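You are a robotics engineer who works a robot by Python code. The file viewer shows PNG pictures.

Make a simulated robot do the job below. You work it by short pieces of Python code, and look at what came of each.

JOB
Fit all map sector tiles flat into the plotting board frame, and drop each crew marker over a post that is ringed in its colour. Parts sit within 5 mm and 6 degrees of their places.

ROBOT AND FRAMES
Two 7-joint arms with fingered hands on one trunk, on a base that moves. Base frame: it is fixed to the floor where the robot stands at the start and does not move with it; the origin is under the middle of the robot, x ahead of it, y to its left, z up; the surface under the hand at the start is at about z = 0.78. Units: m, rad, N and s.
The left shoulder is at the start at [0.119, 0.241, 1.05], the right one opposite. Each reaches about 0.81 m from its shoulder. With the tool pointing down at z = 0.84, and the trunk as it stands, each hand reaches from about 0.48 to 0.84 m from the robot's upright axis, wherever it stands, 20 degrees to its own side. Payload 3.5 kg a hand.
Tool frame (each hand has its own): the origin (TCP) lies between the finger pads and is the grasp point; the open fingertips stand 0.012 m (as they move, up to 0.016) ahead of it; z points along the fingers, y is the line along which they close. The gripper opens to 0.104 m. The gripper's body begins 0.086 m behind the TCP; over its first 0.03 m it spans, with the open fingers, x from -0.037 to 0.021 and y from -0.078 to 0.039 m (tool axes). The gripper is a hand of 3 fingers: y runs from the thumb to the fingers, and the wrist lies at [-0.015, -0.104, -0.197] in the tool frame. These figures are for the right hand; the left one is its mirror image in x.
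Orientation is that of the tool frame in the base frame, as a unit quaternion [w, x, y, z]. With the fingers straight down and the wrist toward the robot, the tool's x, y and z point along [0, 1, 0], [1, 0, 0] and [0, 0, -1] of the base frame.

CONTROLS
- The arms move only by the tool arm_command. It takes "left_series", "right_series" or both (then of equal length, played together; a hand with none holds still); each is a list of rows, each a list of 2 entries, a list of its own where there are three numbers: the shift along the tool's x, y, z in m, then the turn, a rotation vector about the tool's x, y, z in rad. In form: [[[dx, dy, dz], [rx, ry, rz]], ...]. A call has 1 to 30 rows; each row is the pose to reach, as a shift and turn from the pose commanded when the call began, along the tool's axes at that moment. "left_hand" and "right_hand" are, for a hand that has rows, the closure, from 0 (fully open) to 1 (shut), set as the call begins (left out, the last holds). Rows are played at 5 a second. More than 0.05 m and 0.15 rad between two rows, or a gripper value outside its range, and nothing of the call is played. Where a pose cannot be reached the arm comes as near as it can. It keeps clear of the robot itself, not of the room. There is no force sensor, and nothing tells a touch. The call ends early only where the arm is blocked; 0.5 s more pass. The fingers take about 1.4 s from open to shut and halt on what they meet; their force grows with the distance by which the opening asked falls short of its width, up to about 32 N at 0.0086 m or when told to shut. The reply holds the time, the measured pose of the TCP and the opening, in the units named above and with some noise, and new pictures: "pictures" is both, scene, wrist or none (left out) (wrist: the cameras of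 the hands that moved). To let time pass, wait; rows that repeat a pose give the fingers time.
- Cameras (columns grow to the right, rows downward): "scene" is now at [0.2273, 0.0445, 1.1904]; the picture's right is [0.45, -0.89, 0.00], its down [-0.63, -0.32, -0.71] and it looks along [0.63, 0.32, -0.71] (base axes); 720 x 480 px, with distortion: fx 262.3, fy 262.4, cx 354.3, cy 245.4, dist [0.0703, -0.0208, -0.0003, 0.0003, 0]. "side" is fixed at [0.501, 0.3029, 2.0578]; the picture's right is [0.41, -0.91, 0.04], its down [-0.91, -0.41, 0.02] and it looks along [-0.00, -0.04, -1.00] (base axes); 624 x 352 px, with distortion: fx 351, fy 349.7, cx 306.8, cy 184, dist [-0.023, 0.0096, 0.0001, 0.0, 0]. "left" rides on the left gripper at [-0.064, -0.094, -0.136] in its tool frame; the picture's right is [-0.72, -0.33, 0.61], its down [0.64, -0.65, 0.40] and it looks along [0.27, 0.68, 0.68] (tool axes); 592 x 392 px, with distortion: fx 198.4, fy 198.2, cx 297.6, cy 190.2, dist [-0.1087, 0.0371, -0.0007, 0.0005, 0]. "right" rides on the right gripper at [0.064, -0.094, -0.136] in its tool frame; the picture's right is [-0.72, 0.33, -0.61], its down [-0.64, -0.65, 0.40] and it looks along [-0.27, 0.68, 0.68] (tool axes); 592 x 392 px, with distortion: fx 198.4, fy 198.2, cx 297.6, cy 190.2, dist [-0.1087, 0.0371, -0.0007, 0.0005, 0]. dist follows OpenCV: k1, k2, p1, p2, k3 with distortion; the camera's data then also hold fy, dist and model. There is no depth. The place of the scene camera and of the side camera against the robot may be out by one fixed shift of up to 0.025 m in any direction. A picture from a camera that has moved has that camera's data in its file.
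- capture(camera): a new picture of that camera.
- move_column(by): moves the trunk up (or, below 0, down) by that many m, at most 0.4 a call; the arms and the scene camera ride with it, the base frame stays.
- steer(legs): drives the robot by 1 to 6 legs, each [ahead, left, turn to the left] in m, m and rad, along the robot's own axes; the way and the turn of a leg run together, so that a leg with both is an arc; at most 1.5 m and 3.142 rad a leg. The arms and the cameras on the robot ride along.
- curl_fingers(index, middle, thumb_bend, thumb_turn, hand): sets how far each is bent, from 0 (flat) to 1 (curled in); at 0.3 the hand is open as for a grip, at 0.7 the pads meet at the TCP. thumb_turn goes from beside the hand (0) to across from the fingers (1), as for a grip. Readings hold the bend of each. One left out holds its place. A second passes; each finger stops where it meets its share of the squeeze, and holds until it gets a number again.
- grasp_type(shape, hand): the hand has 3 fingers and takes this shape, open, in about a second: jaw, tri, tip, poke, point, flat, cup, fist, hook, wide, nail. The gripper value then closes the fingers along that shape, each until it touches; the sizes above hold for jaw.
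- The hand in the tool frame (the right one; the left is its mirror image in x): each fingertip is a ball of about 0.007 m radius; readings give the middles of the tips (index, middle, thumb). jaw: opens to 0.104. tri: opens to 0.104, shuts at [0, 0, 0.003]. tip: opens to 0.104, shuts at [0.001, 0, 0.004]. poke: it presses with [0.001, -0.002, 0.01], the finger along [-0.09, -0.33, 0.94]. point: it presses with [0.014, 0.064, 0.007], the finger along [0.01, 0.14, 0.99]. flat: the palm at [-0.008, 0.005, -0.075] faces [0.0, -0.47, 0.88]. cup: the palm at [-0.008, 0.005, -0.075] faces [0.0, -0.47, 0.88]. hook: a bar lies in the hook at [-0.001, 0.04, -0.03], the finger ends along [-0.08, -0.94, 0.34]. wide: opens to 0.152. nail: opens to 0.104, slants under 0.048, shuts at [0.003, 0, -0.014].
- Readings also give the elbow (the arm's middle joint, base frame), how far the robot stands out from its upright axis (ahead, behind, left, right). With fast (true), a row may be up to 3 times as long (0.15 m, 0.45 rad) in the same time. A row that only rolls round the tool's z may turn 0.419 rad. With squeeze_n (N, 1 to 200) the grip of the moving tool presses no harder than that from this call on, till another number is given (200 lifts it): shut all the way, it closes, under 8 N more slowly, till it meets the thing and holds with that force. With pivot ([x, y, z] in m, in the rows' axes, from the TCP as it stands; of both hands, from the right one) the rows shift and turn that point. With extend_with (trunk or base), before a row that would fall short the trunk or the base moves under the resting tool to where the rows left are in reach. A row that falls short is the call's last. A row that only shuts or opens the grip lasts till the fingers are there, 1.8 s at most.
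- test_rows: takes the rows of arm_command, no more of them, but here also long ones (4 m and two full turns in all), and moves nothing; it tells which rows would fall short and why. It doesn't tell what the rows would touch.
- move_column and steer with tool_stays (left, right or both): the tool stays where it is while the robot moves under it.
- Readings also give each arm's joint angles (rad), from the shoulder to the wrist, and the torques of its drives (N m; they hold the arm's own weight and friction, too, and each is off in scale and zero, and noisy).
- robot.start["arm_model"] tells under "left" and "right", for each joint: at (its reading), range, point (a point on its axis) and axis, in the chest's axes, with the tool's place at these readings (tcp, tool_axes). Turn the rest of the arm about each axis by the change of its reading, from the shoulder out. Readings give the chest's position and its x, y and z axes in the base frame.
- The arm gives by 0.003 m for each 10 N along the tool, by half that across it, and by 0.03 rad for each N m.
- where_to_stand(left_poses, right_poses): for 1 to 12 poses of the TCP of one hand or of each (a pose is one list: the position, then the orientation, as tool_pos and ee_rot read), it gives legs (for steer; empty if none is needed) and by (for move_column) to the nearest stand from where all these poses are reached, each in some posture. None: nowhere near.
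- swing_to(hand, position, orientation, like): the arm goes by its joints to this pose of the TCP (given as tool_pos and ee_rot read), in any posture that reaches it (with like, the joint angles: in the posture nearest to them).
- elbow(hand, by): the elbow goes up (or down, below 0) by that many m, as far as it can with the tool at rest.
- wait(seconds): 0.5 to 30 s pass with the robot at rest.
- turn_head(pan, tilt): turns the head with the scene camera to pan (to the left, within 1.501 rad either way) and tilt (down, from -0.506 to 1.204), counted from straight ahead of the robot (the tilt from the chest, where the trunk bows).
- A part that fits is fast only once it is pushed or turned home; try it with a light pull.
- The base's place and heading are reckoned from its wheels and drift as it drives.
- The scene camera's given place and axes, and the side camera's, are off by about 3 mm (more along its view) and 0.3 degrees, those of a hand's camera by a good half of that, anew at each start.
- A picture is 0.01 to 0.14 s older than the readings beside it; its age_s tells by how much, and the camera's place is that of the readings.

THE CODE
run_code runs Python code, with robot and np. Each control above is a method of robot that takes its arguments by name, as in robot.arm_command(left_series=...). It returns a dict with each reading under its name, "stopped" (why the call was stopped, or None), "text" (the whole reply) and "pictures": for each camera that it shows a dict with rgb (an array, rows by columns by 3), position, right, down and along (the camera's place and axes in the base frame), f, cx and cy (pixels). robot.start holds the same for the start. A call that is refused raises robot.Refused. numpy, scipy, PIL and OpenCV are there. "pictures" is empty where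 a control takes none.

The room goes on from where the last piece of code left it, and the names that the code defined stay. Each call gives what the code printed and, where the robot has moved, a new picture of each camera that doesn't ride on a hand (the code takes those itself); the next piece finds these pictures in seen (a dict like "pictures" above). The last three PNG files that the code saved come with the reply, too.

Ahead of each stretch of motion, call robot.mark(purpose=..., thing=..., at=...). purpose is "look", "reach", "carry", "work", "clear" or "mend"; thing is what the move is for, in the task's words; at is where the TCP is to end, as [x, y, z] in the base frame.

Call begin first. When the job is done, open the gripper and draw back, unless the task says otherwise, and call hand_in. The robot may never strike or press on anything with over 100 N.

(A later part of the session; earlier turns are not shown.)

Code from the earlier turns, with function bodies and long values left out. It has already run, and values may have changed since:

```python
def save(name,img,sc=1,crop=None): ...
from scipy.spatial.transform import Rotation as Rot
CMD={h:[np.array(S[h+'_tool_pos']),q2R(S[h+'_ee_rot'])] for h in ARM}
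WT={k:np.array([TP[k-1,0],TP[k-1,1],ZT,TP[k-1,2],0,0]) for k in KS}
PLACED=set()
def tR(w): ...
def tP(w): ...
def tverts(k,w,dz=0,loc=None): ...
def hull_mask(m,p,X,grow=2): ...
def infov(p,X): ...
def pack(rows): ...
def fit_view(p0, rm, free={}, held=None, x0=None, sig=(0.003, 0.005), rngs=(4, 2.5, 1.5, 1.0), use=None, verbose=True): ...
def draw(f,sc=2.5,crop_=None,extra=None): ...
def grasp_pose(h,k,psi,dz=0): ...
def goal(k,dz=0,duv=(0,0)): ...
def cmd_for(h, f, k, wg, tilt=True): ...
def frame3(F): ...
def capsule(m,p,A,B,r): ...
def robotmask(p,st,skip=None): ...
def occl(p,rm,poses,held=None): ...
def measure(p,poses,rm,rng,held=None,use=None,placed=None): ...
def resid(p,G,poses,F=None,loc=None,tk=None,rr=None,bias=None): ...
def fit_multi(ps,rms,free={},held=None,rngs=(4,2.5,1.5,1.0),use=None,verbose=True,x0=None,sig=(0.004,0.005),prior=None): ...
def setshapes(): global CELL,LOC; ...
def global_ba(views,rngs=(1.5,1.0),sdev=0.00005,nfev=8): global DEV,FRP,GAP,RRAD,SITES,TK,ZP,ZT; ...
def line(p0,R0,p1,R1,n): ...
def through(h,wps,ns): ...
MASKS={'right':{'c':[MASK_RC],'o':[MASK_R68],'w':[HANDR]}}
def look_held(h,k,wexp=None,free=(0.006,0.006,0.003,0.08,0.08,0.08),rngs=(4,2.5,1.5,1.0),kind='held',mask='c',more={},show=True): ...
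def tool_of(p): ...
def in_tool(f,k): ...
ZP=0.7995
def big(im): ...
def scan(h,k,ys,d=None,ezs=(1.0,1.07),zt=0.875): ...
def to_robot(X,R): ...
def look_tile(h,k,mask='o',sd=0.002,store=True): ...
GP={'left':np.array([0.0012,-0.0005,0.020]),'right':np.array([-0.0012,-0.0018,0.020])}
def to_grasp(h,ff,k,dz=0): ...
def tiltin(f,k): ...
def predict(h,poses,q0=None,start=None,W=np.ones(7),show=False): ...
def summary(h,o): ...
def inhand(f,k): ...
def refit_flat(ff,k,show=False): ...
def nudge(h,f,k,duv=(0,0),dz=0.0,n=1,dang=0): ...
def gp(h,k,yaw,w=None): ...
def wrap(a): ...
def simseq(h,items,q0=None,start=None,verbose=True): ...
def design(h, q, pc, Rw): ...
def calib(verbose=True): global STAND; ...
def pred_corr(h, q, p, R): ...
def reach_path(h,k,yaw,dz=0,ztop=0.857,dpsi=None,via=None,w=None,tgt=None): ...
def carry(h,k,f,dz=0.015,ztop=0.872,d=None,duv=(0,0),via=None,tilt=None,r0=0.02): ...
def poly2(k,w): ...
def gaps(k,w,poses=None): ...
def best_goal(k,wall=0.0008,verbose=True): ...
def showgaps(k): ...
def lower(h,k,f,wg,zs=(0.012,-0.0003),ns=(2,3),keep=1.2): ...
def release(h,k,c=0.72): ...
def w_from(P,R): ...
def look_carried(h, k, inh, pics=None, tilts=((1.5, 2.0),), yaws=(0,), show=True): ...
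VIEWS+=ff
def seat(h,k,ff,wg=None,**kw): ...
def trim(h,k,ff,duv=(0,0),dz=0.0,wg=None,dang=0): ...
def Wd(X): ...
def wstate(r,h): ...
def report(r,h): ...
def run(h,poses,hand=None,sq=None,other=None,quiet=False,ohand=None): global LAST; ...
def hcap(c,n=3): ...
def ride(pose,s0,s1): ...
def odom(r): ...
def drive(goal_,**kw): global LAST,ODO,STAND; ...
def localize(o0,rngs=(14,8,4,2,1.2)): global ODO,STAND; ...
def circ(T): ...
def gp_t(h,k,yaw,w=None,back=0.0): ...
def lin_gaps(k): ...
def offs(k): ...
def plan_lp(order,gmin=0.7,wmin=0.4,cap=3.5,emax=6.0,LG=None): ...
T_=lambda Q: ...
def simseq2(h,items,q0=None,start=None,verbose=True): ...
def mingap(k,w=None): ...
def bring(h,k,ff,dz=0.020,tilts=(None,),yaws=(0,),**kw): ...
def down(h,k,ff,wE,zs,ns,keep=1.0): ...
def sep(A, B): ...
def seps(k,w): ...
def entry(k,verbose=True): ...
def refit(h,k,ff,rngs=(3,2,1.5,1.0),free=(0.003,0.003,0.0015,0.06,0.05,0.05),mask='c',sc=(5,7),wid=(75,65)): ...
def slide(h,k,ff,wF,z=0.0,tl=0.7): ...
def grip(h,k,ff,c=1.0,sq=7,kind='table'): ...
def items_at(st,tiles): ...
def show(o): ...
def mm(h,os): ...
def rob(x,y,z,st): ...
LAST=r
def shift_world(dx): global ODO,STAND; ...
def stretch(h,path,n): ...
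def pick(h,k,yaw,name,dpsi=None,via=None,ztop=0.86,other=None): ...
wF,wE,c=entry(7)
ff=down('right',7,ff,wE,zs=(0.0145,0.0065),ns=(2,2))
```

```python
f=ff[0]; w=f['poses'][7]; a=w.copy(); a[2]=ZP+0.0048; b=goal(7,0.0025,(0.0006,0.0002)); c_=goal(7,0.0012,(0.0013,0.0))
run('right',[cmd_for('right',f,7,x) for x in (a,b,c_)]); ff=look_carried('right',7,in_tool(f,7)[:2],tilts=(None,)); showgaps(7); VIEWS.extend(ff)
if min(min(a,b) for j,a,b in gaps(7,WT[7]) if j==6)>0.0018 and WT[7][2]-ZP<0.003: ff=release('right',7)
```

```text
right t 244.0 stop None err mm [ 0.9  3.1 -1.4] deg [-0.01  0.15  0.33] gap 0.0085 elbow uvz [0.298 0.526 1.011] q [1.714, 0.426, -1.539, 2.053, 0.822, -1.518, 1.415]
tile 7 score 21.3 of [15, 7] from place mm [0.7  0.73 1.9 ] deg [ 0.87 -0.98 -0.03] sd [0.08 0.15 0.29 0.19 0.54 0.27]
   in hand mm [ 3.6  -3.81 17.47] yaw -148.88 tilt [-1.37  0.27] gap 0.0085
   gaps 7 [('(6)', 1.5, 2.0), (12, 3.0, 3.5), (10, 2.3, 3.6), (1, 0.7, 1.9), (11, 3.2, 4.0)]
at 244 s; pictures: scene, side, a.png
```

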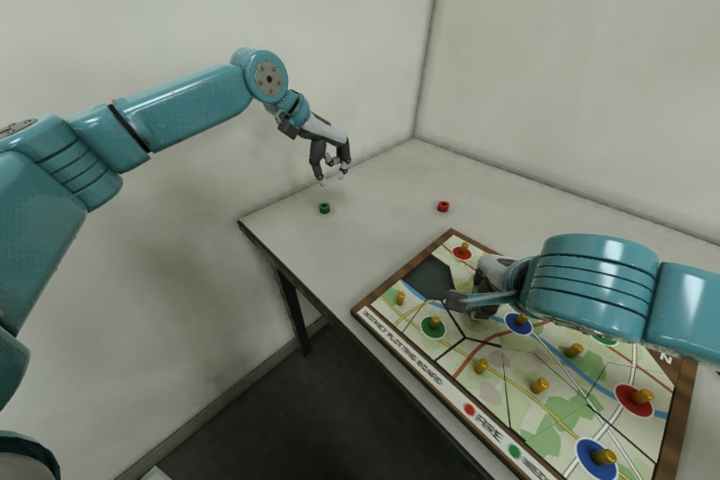

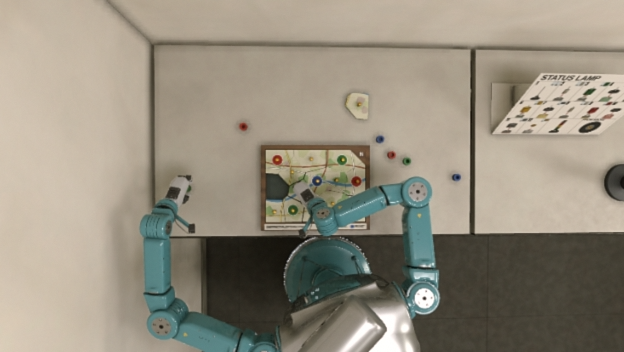

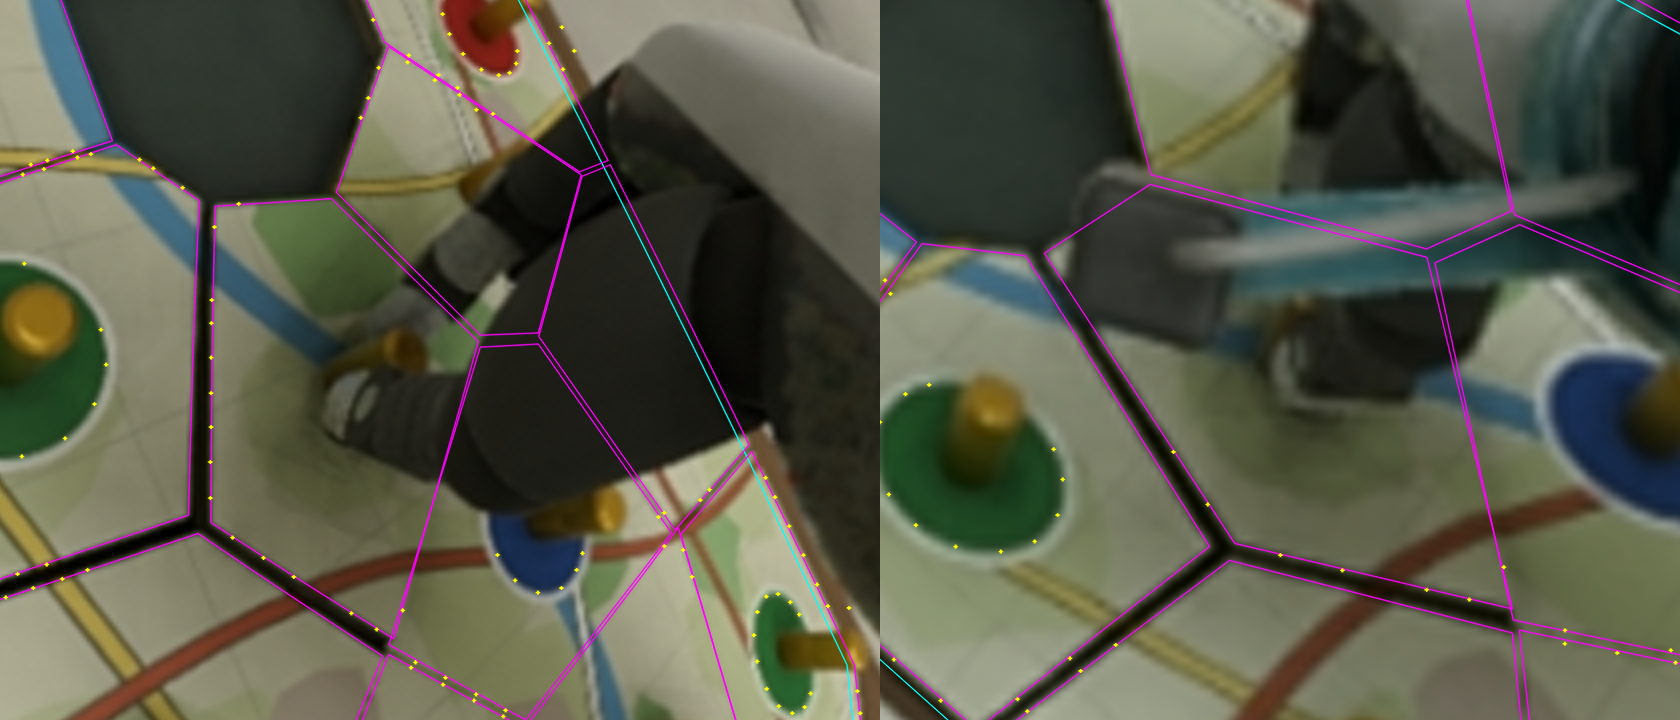

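```python
ff=slide('right',7,ff,goal(7,0,(0.0017,-0.0002)),z=0.0008,tl=0.7)
if min(min(a,b) for j,a,b in gaps(7,WT[7]) if j==6)>0.0016 and WT[7][2]-ZP<0.003: ff=release('right',7)
```

```text
right t 244.5 stop None err mm [ 0.4  2.7 -1.3] deg [ 0.1  -0.39  0.26] gap 0.0085 elbow uvz [0.298 0.525 1.012] q [1.71, 0.421, -1.546, 2.065, 0.803, -1.538, 1.443]
[[0.001, 0.0118, 0.0039], [-0.0092, -0.0025, -0.0592], [0.0011, -0.0099, 0.0032]]
tile 7 score 20.6 of [15, 7] from place mm [ 1.79 -1.04  1.03] deg [-0.32 -1.88 -1.36] sd [0.08 0.19 0.33 0.19 0.51 0.29]
   in hand mm [ 3.98 -4.09 17.08] yaw -148.64 tilt [-1.01  2.29] gap 0.0085
   gaps 7 [('(6)', 3.2, 3.0), (12, 2.7, 1.8), (10, 0.4, 0.8), (1, 1.8, 1.3), (11, 5.8, 5.5)]
right n 316 held 12 med 0.9 cam mm [3.5 0.3 0. ] deg [ 0.14 -0.26  0.04]
scene n 202 held 7 med 0.57 cam mm [-5.7 -7.3  1.2] deg [ 0.31  0.01 -0.03]
tile 7 from place mm [2.17 0.03 0.07] deg [-0.06 -0.01 -0.02] sd [0.1  0.11 0.2  0.19 0.06 0.06] in tool [ 3.5 -3.4 18. ]
   neighbour 12 seen moved [ 0.12 -0.  ] -0.24
   neighbour 10 seen moved [0.35 0.04] -0.2
   neighbour 1 seen moved [-0.34 -0.3 ] 0.36
   neighbour 11 seen moved [ 0.93 -1.15] 0.3
   gaps 7 [('(6)', 3.3, 3.3), (12, 3.4, 3.1), (10, 1.2, 1.9), (1, 0.5, -0.1), (11, 3.6, 3.3)]
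at 246 s; pictures: scene, side, a.png
```

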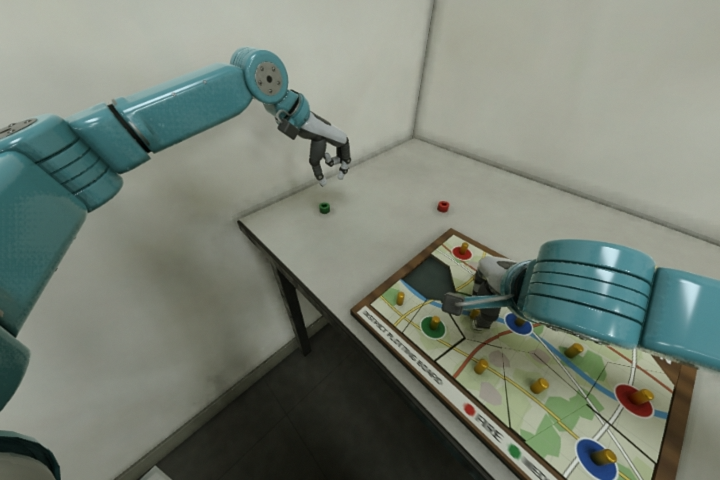

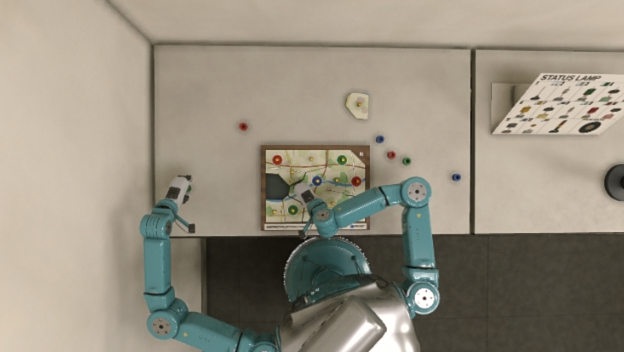

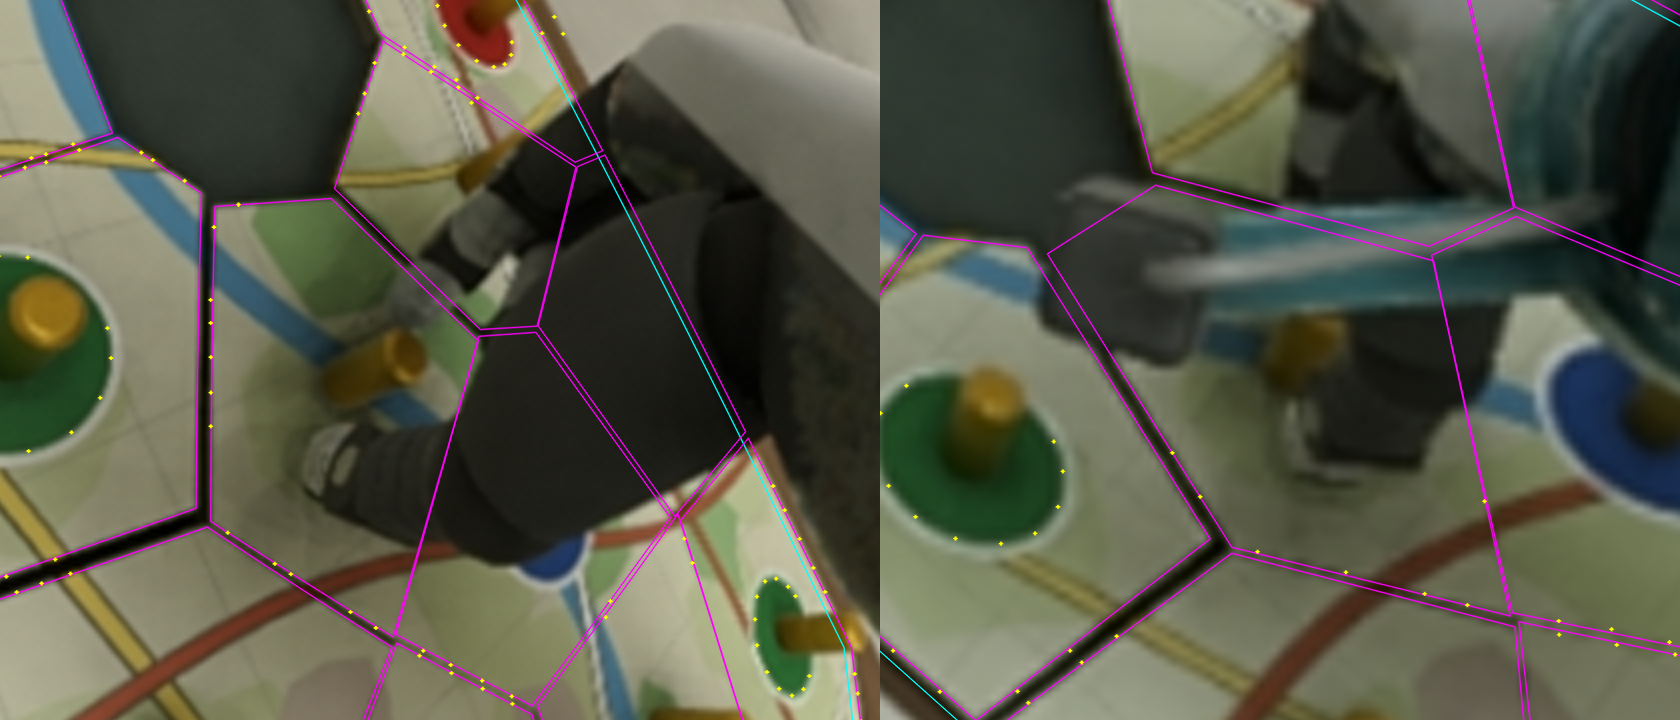

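```python
GP['right']=np.array([0.0019,-0.0050,0.017])
ff=pick('right',6,-15,'six-sided')
```

```text
reach 6 15 corr [ 4.  -3.3  1.3] margin 0.37 (j6 row 6/15) q4min 0.80 |q6|min 1.46 q2max 0.61 elbow z 1.019..1.019 u 0.29..0.35 wrist u 0.03 qend [ 1.73  0.4  -1.48  0.8   0.82 -1.46  1.5 ]
right t 249.4 stop None err mm [0.  3.6 2.1] deg [-0.14 -0.39  0.35] gap 0.0281 elbow uvz [0.285 0.524 1.018] q [1.728, 0.379, -1.461, 0.78, 0.798, -1.459, 1.48]
right n 23 held 0 med 0.92 cam mm [ 5.5 -3.5  0.6] deg [-0.26  0.55 -0.09]
scene n 391 held 0 med 0.69 cam mm [-5.6 -7.2  1.2] deg [ 0.29  0.03 -0.04]
tile update mm [0.2 0.3] 0.05 post in tool [-0.9 -4.1 17.7] tool - cmd [ 4.3 -0.3  1.9]
right n 18 held 18 med 0.76 cam mm [ 4.9 -2.7  0.9] deg [-0.55  0.64 -0.13]
scene n 382 held 12 med 0.67 cam mm [-5.7 -7.2  1.2] deg [ 0.29  0.02 -0.03]
tile 6 from place mm [299.1  300.35  -8.16] deg [177.78  -0.01   0.  ] sd [0.13 0.24 0.1  0.2  0.06 0.06] in tool [ 1.  -4.6 16.7]
right t 252.4 stop None err mm [1.6 4.2 1.8] deg [-0.14 -0.39  0.35] gap 0.0083 elbow uvz [0.291 0.523 1.018] q [1.723, 0.394, -1.461, 0.801, 0.796, -1.461, 1.485]
[[0.0014, 0.0096, 0.0044], [-0.008, -0.0043, -0.0531], [-0.0006, -0.0131, 0.0022]] [0.67, 0.97, 0.65, 1.0]
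right n 22 held 22 med 0.77 cam mm [ 6.3 -1.6 -1.3] deg [-0.52  0.73 -0.23]
scene n 382 held 12 med 0.69 cam mm [-5.5 -7.1  1.2] deg [ 0.29  0.02 -0.04]
tile 6 from place mm [298.6  299.88  -8.19] deg [177.02  -0.47   0.03] sd [0.18 0.56 0.29 0.24 0.31 0.16] in tool [ 2.8 -6.3 15.6]
   moved [-0.5 -0.5 -0. ] [-0.76 -0.45  0.03]
   in hand mm [ 2.77 -6.3  15.61] yaw -36.38 tilt [-0.54 -0.02] gap 0.0083
at 252 s; pictures: scene, side, a.png
```

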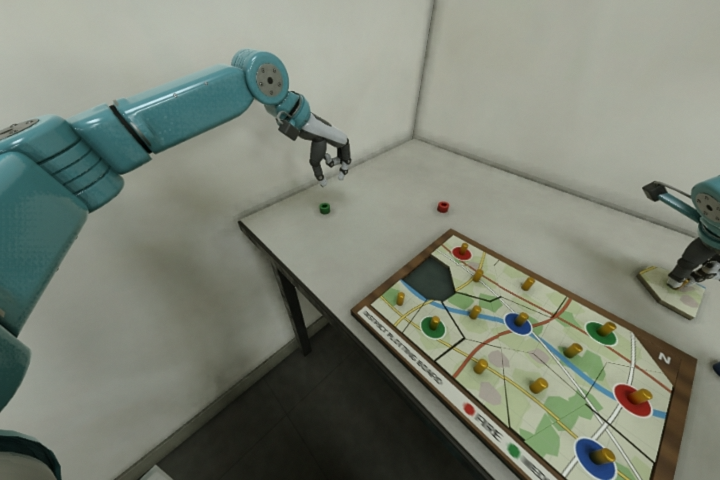

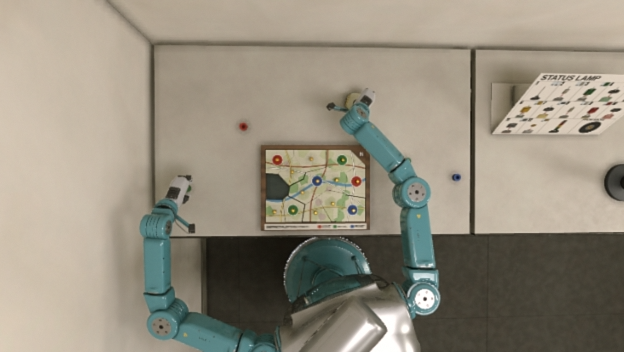

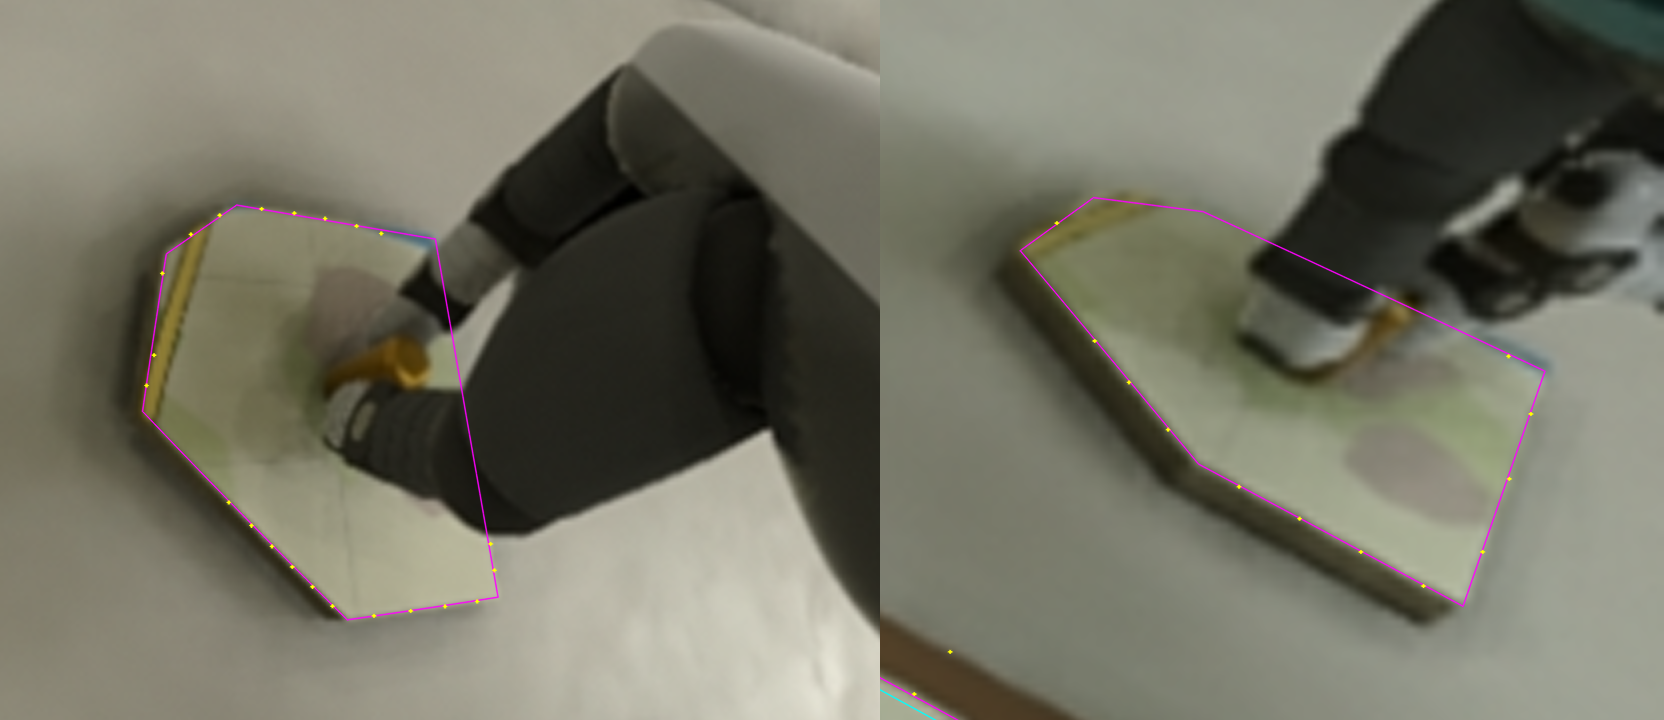

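```python
ff6=ff; VIEWS[:]=VIEWS[:-2]
```

```text
at 252 s; pictures: none, as the robot has not moved
```

```python
_measure0=measure; SEAM=[0.0022]
def measure(p,poses,rm,rng,held=None,use=None,placed=None):
    rows=_measure0(p,poses,rm,rng,held,use,placed); pl_=PLACED if placed is None else placed
    if not SEAM[0]: return rows
    bad=set()
    for k in pl_:
        if k==held: continue
        for e,(j,a,b) in enumerate(gaps(k,poses[k],poses)):
            if j>=0 and j in pl_ and max(a,b)<SEAM[0]: bad.add((k,e))
    return [r for r in rows if not(r[1]=='t' and (r[0],r[2]) in bad)]
vh=[f for f in VIEWS if f['p0']['cam']=='right' and f['held']==7][-1]; vs=hcap('scene',4)
fr={k:[0.0012,0.0012,1e-5,0.01,1e-5,1e-5] for k in PLACED}
g=fit_multi([vh['p0'],vs],[MASKS['right']['o'],None],free=fr,rngs=(1.5,1.2,1.0),x0=[vh['x'],None],use=list(PLACED))
for k in PLACED: print(k,offs(k).round(2),'->',end=' '); WT[k]=g[0]['poses'][k].copy(); print(offs(k).round(2))
print([(j,round(a*1e3,1),round(b*1e3,1)) for j,a,b in gaps(6,goal(6))]); wF,wE,c=entry(6)
save('a.png',draw(g[1],10,(380,235,520,345))); save('b.png',draw(g[0],6,(150,100,340,250)))
```

```text
right n 259 held 0 med 0.65 cam mm [3.7 0.3 0.3] deg [ 0.13 -0.21  0.04]
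scene n 295 held 0 med 0.49 cam mm [-5.  -8.2  1.5] deg [0.38 0.08 0.02]
1 [0.51 0.59 0.4 ] -> [ 1.43  0.54 -0.18]
2 [1.48 0.54 0.03] -> [ 2.12  0.45 -0.05]
3 [-0.89  1.48  0.07] -> [-0.99  1.69  0.19]
4 [ 0.03 -1.16  0.36] -> [ 0.18 -1.12  0.51]
5 [0.61 2.3  0.24] -> [0.61 2.26 0.1 ]
7 [ 2.17  0.03 -0.06] -> [2.29 0.11 0.07]
8 [-1.55  1.2   0.11] -> [-1.76  1.31  0.14]
9 [ 0.39  1.16 -0.08] -> [ 0.33  1.16 -0.15]
10 [ 1.73 -0.56 -0.89] -> [ 1.79 -0.52 -0.86]
11 [0.02 1.52 0.3 ] -> [-0.97  2.72  0.03]
12 [-0.84 -0.83  0.21] -> [-0.71 -0.79  0.22]
13 [0.83 0.78 0.26] -> [0.79 0.76 0.32]
14 [-1.21 -1.31 -0.01] -> [-1.35 -1.27 -0.05]
[(11, np.float64(2.3), np.float64(2.3)), (8, np.float64(2.4), np.float64(2.3)), (-5, np.float64(1.5), np.float64(1.5)), (14, np.float64(2.4), np.float64(2.5)), (12, np.float64(1.3), np.float64(1.2)), (7, np.float64(3.4), np.float64(3.4))]
final [-0.  -0.   0.1] entry [0.2 0.7 0.1] room 1.6 seps {7: 3.3, 8: 1.7, 11: 1.7, 12: 1.6, 14: 3.0} {7: 3.4, 8: 2.3, 11: 2.2, 12: 1.3, 14: 2.4}
at 252 s; pictures: a.png, b.png
```

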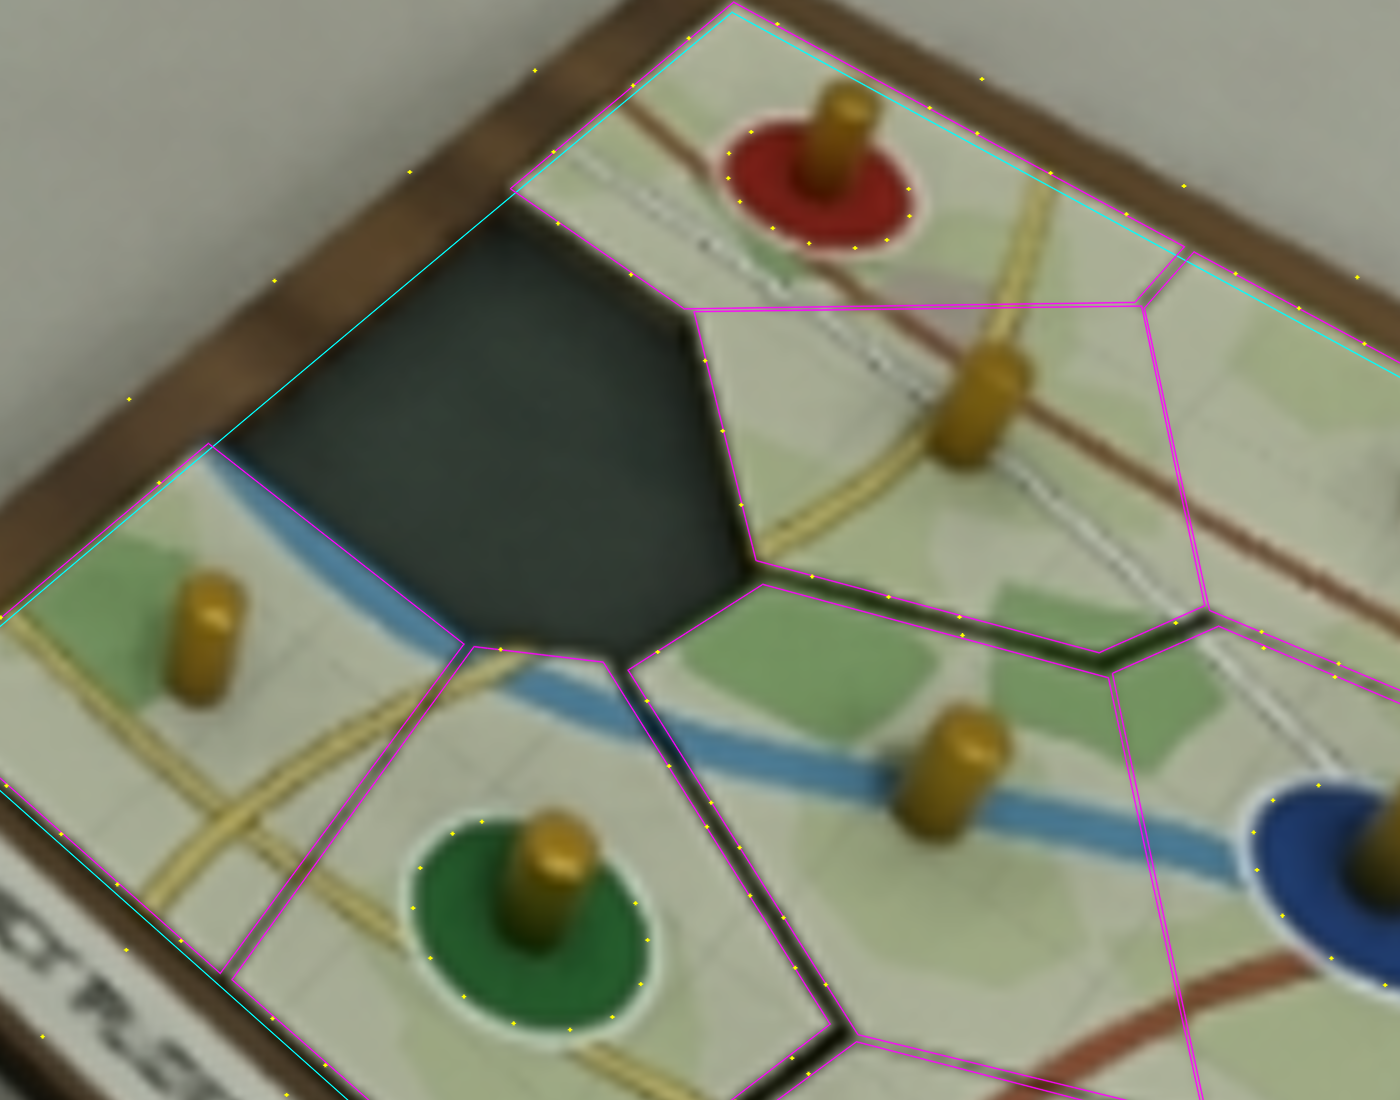

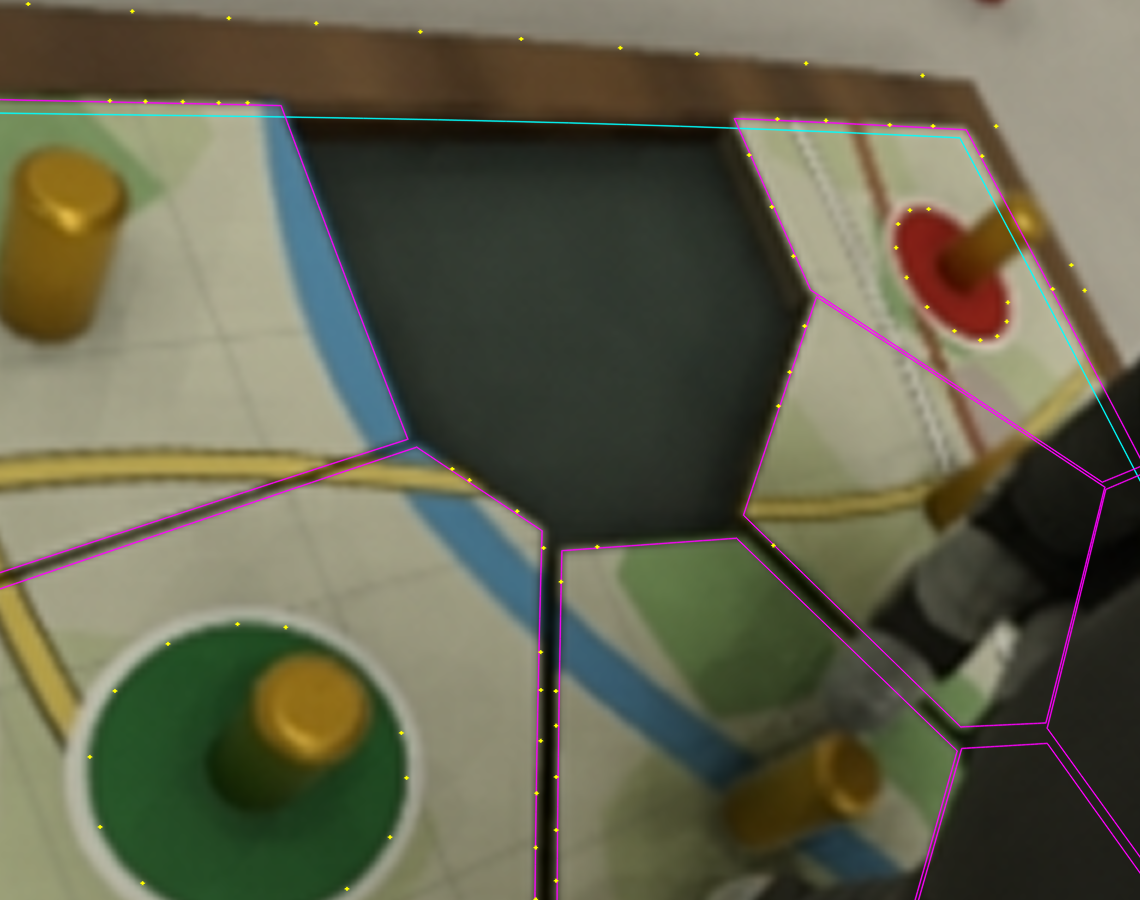

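```python
ff=bring('right',6,ff6,d=183,dz=0.021,tilts=((-1.2,1.0),),yaws=(-3,0,3))
```

```text
final [-0.  -0.   0.1] entry [0.2 0.7 0.1] room 1.6 seps {7: 3.3, 8: 1.7, 11: 1.7, 12: 1.6, 14: 3.0} {7: 3.4, 8: 2.3, 11: 2.2, 12: 1.3, 14: 2.4}
carry 6 29 corr [-5.7  0.8  1.1] margin 0.36 (j2 row 28/29) q4min 0.78 |q6|min 1.10 q2max 0.68 elbow z 1.013..1.013 u 0.16..0.38 wrist u -0.08 qend [ 1.7  -0.04 -1.27  0.78  1.87 -1.53 -1.35]
Traceback (most recent call last):
  File "code158", line 1, in <module>
    ff=bring('right',6,ff6,d=183,dz=0.021,tilts=((-1.2,1.0),),yaws=(-3,0,3))
  File "code99", line 11, in bring
    wg,path=carry(h,k,ff[0],dz=dz,duv=duv,**kw); robot.mark(purpose='carry',thing=f'map sector tile {k}',at=[float(x) for x in path[-1][0]-[0,0,dz]])
            ~~~~~^^^^^^^^^^^^^^^^^^^^^^^^^^^^^^
  File "code65", line 12, in carry
    tt=test(h,path); assert tt.startswith('every'),tt
                            ~~~~~~~~~~~~~^^^^^^^^^
AssertionError: right hand would fall short: row 27, 28, 29 (row 27: joint 2, 6 at its end (1 is at the shoulder); short by 0.007 m and 2.845 rad; another posture of the arm reaches the last pose; with extend_with the robot looks for a place from which the rows are in reach)
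at 252 s; pictures: scene, side
```

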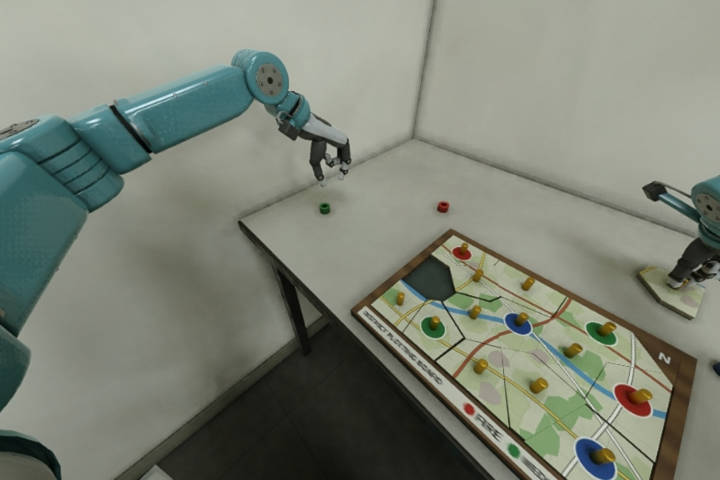

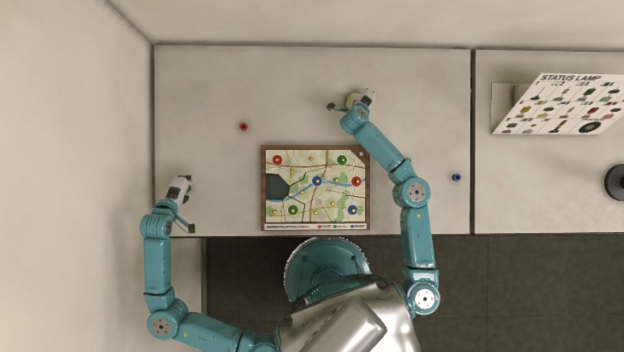

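```python
def rel(h,poses):
    p0,R0=CMD[h]; out=[]; prev=np.zeros(3)
    for p,R in poses:
        rv=Rot.from_matrix(R0.T@R).as_rotvec(); n=np.linalg.norm(rv)
        if n>1e-6:
            alt=rv*(1-2*np.pi/n)
            if np.linalg.norm(alt-prev)<np.linalg.norm(rv-prev): rv=alt
        prev=rv; out.append([[float(x) for x in R0.T@(p-p0)],[float(x) for x in rv]])
    return out
ff=bring('right',6,ff6,d=183,dz=0.021,tilts=((-1.2,1.0),),yaws=(-3,0,3))
```

```text
final [-0.  -0.   0.1] entry [0.2 0.7 0.1] room 1.6 seps {7: 3.3, 8: 1.7, 11: 1.7, 12: 1.6, 14: 3.0} {7: 3.4, 8: 2.3, 11: 2.2, 12: 1.3, 14: 2.4}
carry 6 29 corr [-5.7  0.8  1.1] margin 0.36 (j2 row 28/29) q4min 0.78 |q6|min 1.10 q2max 0.68 elbow z 1.013..1.013 u 0.16..0.38 wrist u -0.08 qend [ 1.7  -0.04 -1.27  0.78  1.87 -1.53 -1.35]
right t 258.7 stop None err mm [-0.   0.9  0.3] deg [ 0.1  -0.55  0.22] gap 0.0083 elbow uvz [0.166 0.494 1.021] q [1.737, -0.031, -1.368, 0.798, 1.96, -1.485, -1.361]
[[0.0014, 0.0096, 0.0044], [-0.0086, -0.0028, -0.0594], [0.0013, -0.0134, 0.0029]] [0.67, 1.0, 0.66, 1.0]
   start (-1.2, 1.0) -3 score 22.3 [-1.9  2.8 -1. ]
   start (-1.2, 1.0) 0 score 22.3 [-1.9  2.8 -1. ]
   start (-1.2, 1.0) 3 score 21.5 [-1.9  2.9 -1. ]
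tile 6 score 22.3 of [25, 7] from place mm [ 1.17  0.75 19.31] deg [-2.02  2.81 -0.99] sd [0.18 0.08 0.23 0.21 0.25 0.24]
   in hand mm [ 3.69 -6.53 16.57] yaw -34.19 tilt [-0.02  2.26] gap 0.0083
   gaps 6 [(11, 2.0, -0.1), (8, 1.7, 0.1), (-5, 4.5, 1.2), (14, 4.4, 2.4), (12, 1.5, 0.6), (7, 3.2, 2.0)]
at 259 s; pictures: scene, side, a.png
```

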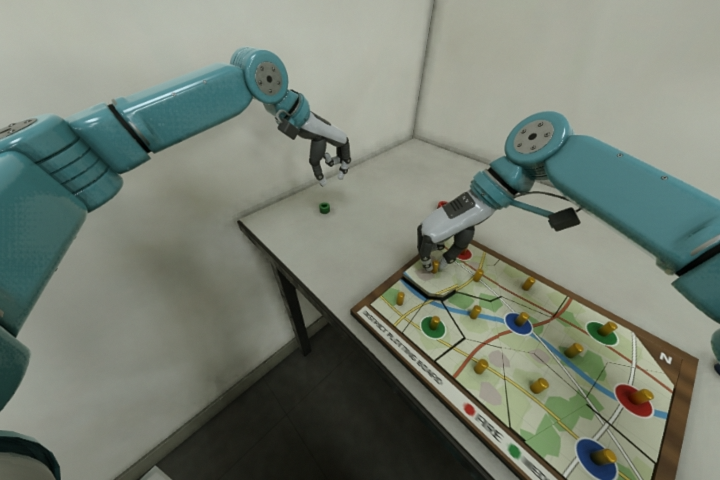

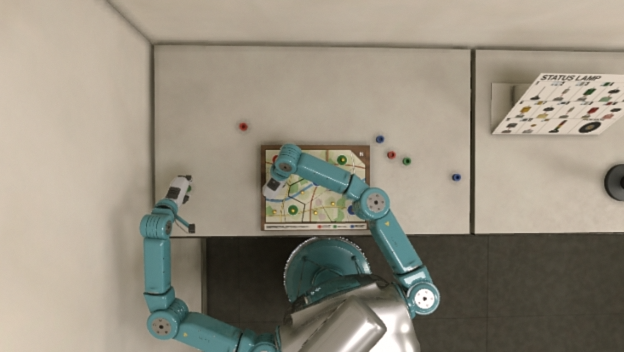

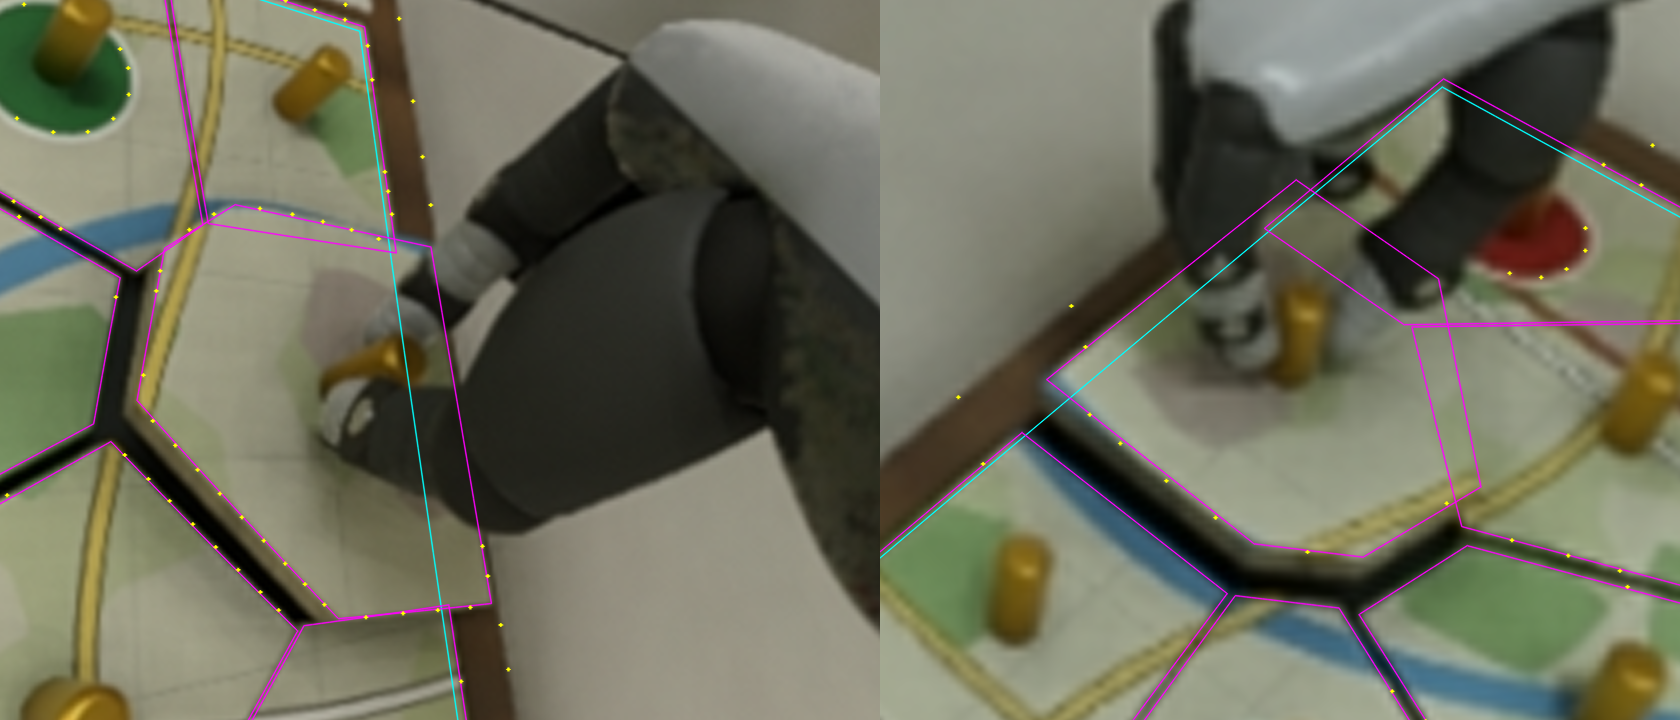

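```python
wE=goal(6,0,(-0.0001,0.0007)); wE[3]+=np.radians(0.1); ff=down('right',6,ff,wE,zs=(0.016,0.008),ns=(2,2),keep=0.5); print(seps(6,WT[6]),LAST['right_bend'])
```

```text
right t 259.8 stop None err mm [-0.7  1.4 -0.9] deg [-0.02 -0.21  0.06] gap 0.0082 elbow uvz [0.149 0.482 1.018] q [1.724, -0.098, -1.391, 0.62, 2.03, -1.529, -1.497]
[[0.0014, 0.0096, 0.0044], [-0.0086, -0.0028, -0.0594], [0.0013, -0.0134, 0.0029]]
tile 6 score 25.3 of [25, 9] from place mm [-1.45  1.32  7.47] deg [ 0.09 -0.64  0.14] sd [0.16 0.09 0.19 0.19 0.25 0.25]
   in hand mm [ 3.86 -6.54 16.24] yaw -34.29 tilt [0.18 1.91] gap 0.0082
   gaps 6 [(11, 2.4, 2.5), (8, 1.1, 1.1), (-5, -0.0, 0.1), (14, 3.6, 3.8), (12, 3.2, 3.2), (7, 5.0, 5.0)]
{7: np.float64(5.0), 8: np.float64(1.1), 11: np.float64(2.4), 12: np.float64(3.2), 14: np.float64(3.6)} [0.67, 1.0, 0.66, 1.0]
at 260 s; pictures: scene, side, a.png
```

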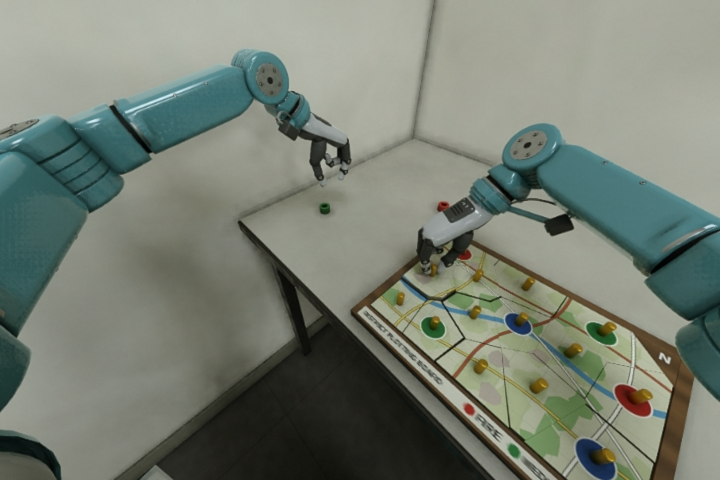

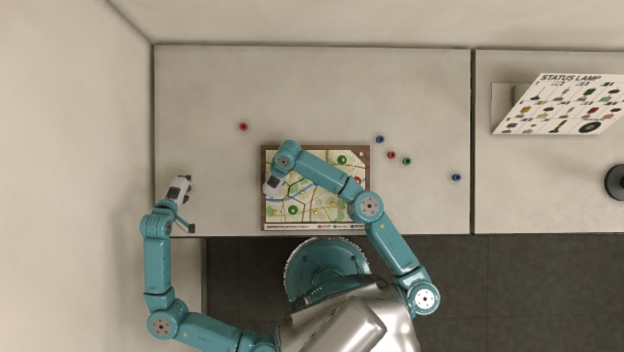

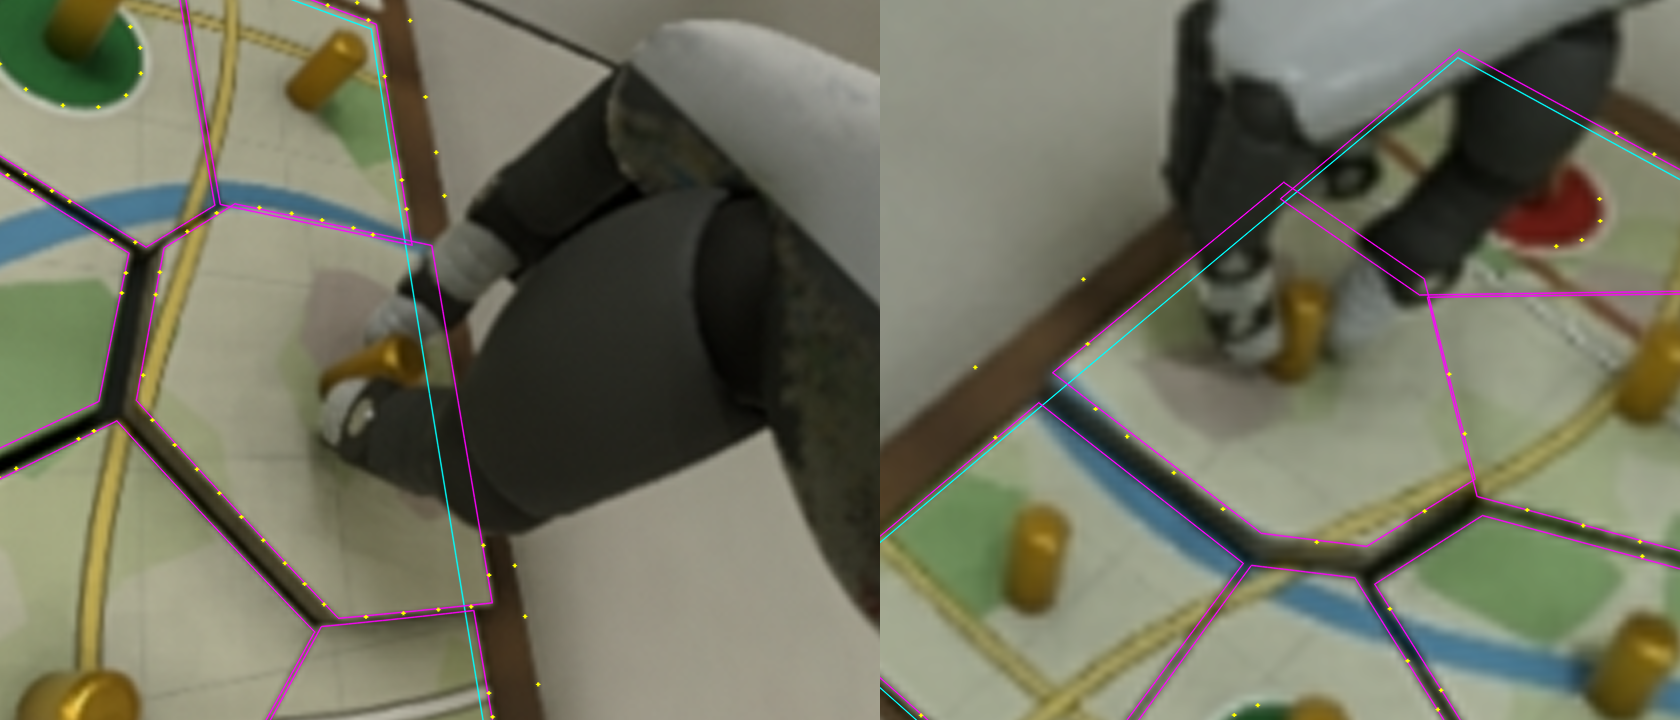

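```python
f=ff[0]; w=f['poses'][6]; a=goal(6,0.0070,(0.0,0.0006)); b=goal(6,0.004,(0.0,0.0005)); c_=goal(6,0.0012,(0.0,0.0004))
for x in (a,b,c_): x[4:]=w[4:]*0.5
run('right',[cmd_for('right',f,6,x) for x in (a,b,c_)]); print(LAST['right_fingertips']); ff=look_carried('right',6,in_tool(f,6)[:2],tilts=(None,)); showgaps(6); VIEWS.extend(ff)
if WT[6][2]-ZP<0.003 and np.degrees(np.hypot(*WT[6][4:]))<2.5: ff=release('right',6)
```

```text
right t 260.7 stop None err mm [ 0.7  2.8 -0.7] deg [-0.18  0.04  0.07] gap 0.0082 elbow uvz [0.148 0.482 1.018] q [1.714, -0.093, -1.393, 0.628, 2.023, -1.522, -1.499]
[[0.0014, 0.0096, 0.0044], [-0.0086, -0.0028, -0.0594], [0.0013, -0.0134, 0.0029]]
tile 6 score 23.1 of [21, 7] from place mm [-0.    1.15  1.21] deg [ 0.3  -1.27  0.52] sd [0.19 0.12 0.26 0.2  0.27 0.36]
   in hand mm [ 3.69 -5.85 17.1 ] yaw -34.75 tilt [-0.03  1.05] gap 0.0082
   gaps 6 [(11, 1.4, 1.7), (8, 1.2, 1.3), (-5, 1.3, 1.7), (14, 3.4, 3.8), (12, 2.2, 2.2), (7, 3.5, 3.6)]
right n 207 held 18 med 0.56 cam mm [-4.6  0.1  1.6] deg [ 0.14  0.1  -0.13]
scene n 281 held 10 med 0.57 cam mm [-5.2 -7.9  1.4] deg [ 0.36  0.07 -0.01]
tile 6 from place mm [-0.38  1.29 -0.06] deg [ 0.23 -0.8   0.01] sd [0.09 0.1  0.15 0.21 0.25 0.06] in tool [ 3.6 -6.1 18.4]
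   neighbour 11 seen moved [ 0.29 -0.43] -0.71
   neighbour 8 seen moved [ 0.41 -0.36] 0.12
   neighbour 14 seen moved [0.21 0.11] 0.05
   neighbour 12 seen moved [-0.21  0.2 ] -0.04
   neighbour 7 seen moved [-0.55  0.21] 0.02
   gaps 6 [(11, 1.1, 2.1), (8, 0.8, 0.7), (-5, 0.9, 1.3), (14, 3.5, 3.7), (12, 2.2, 2.3), (7, 3.3, 3.4)]
at 262 s; pictures: scene, side, a.png
```

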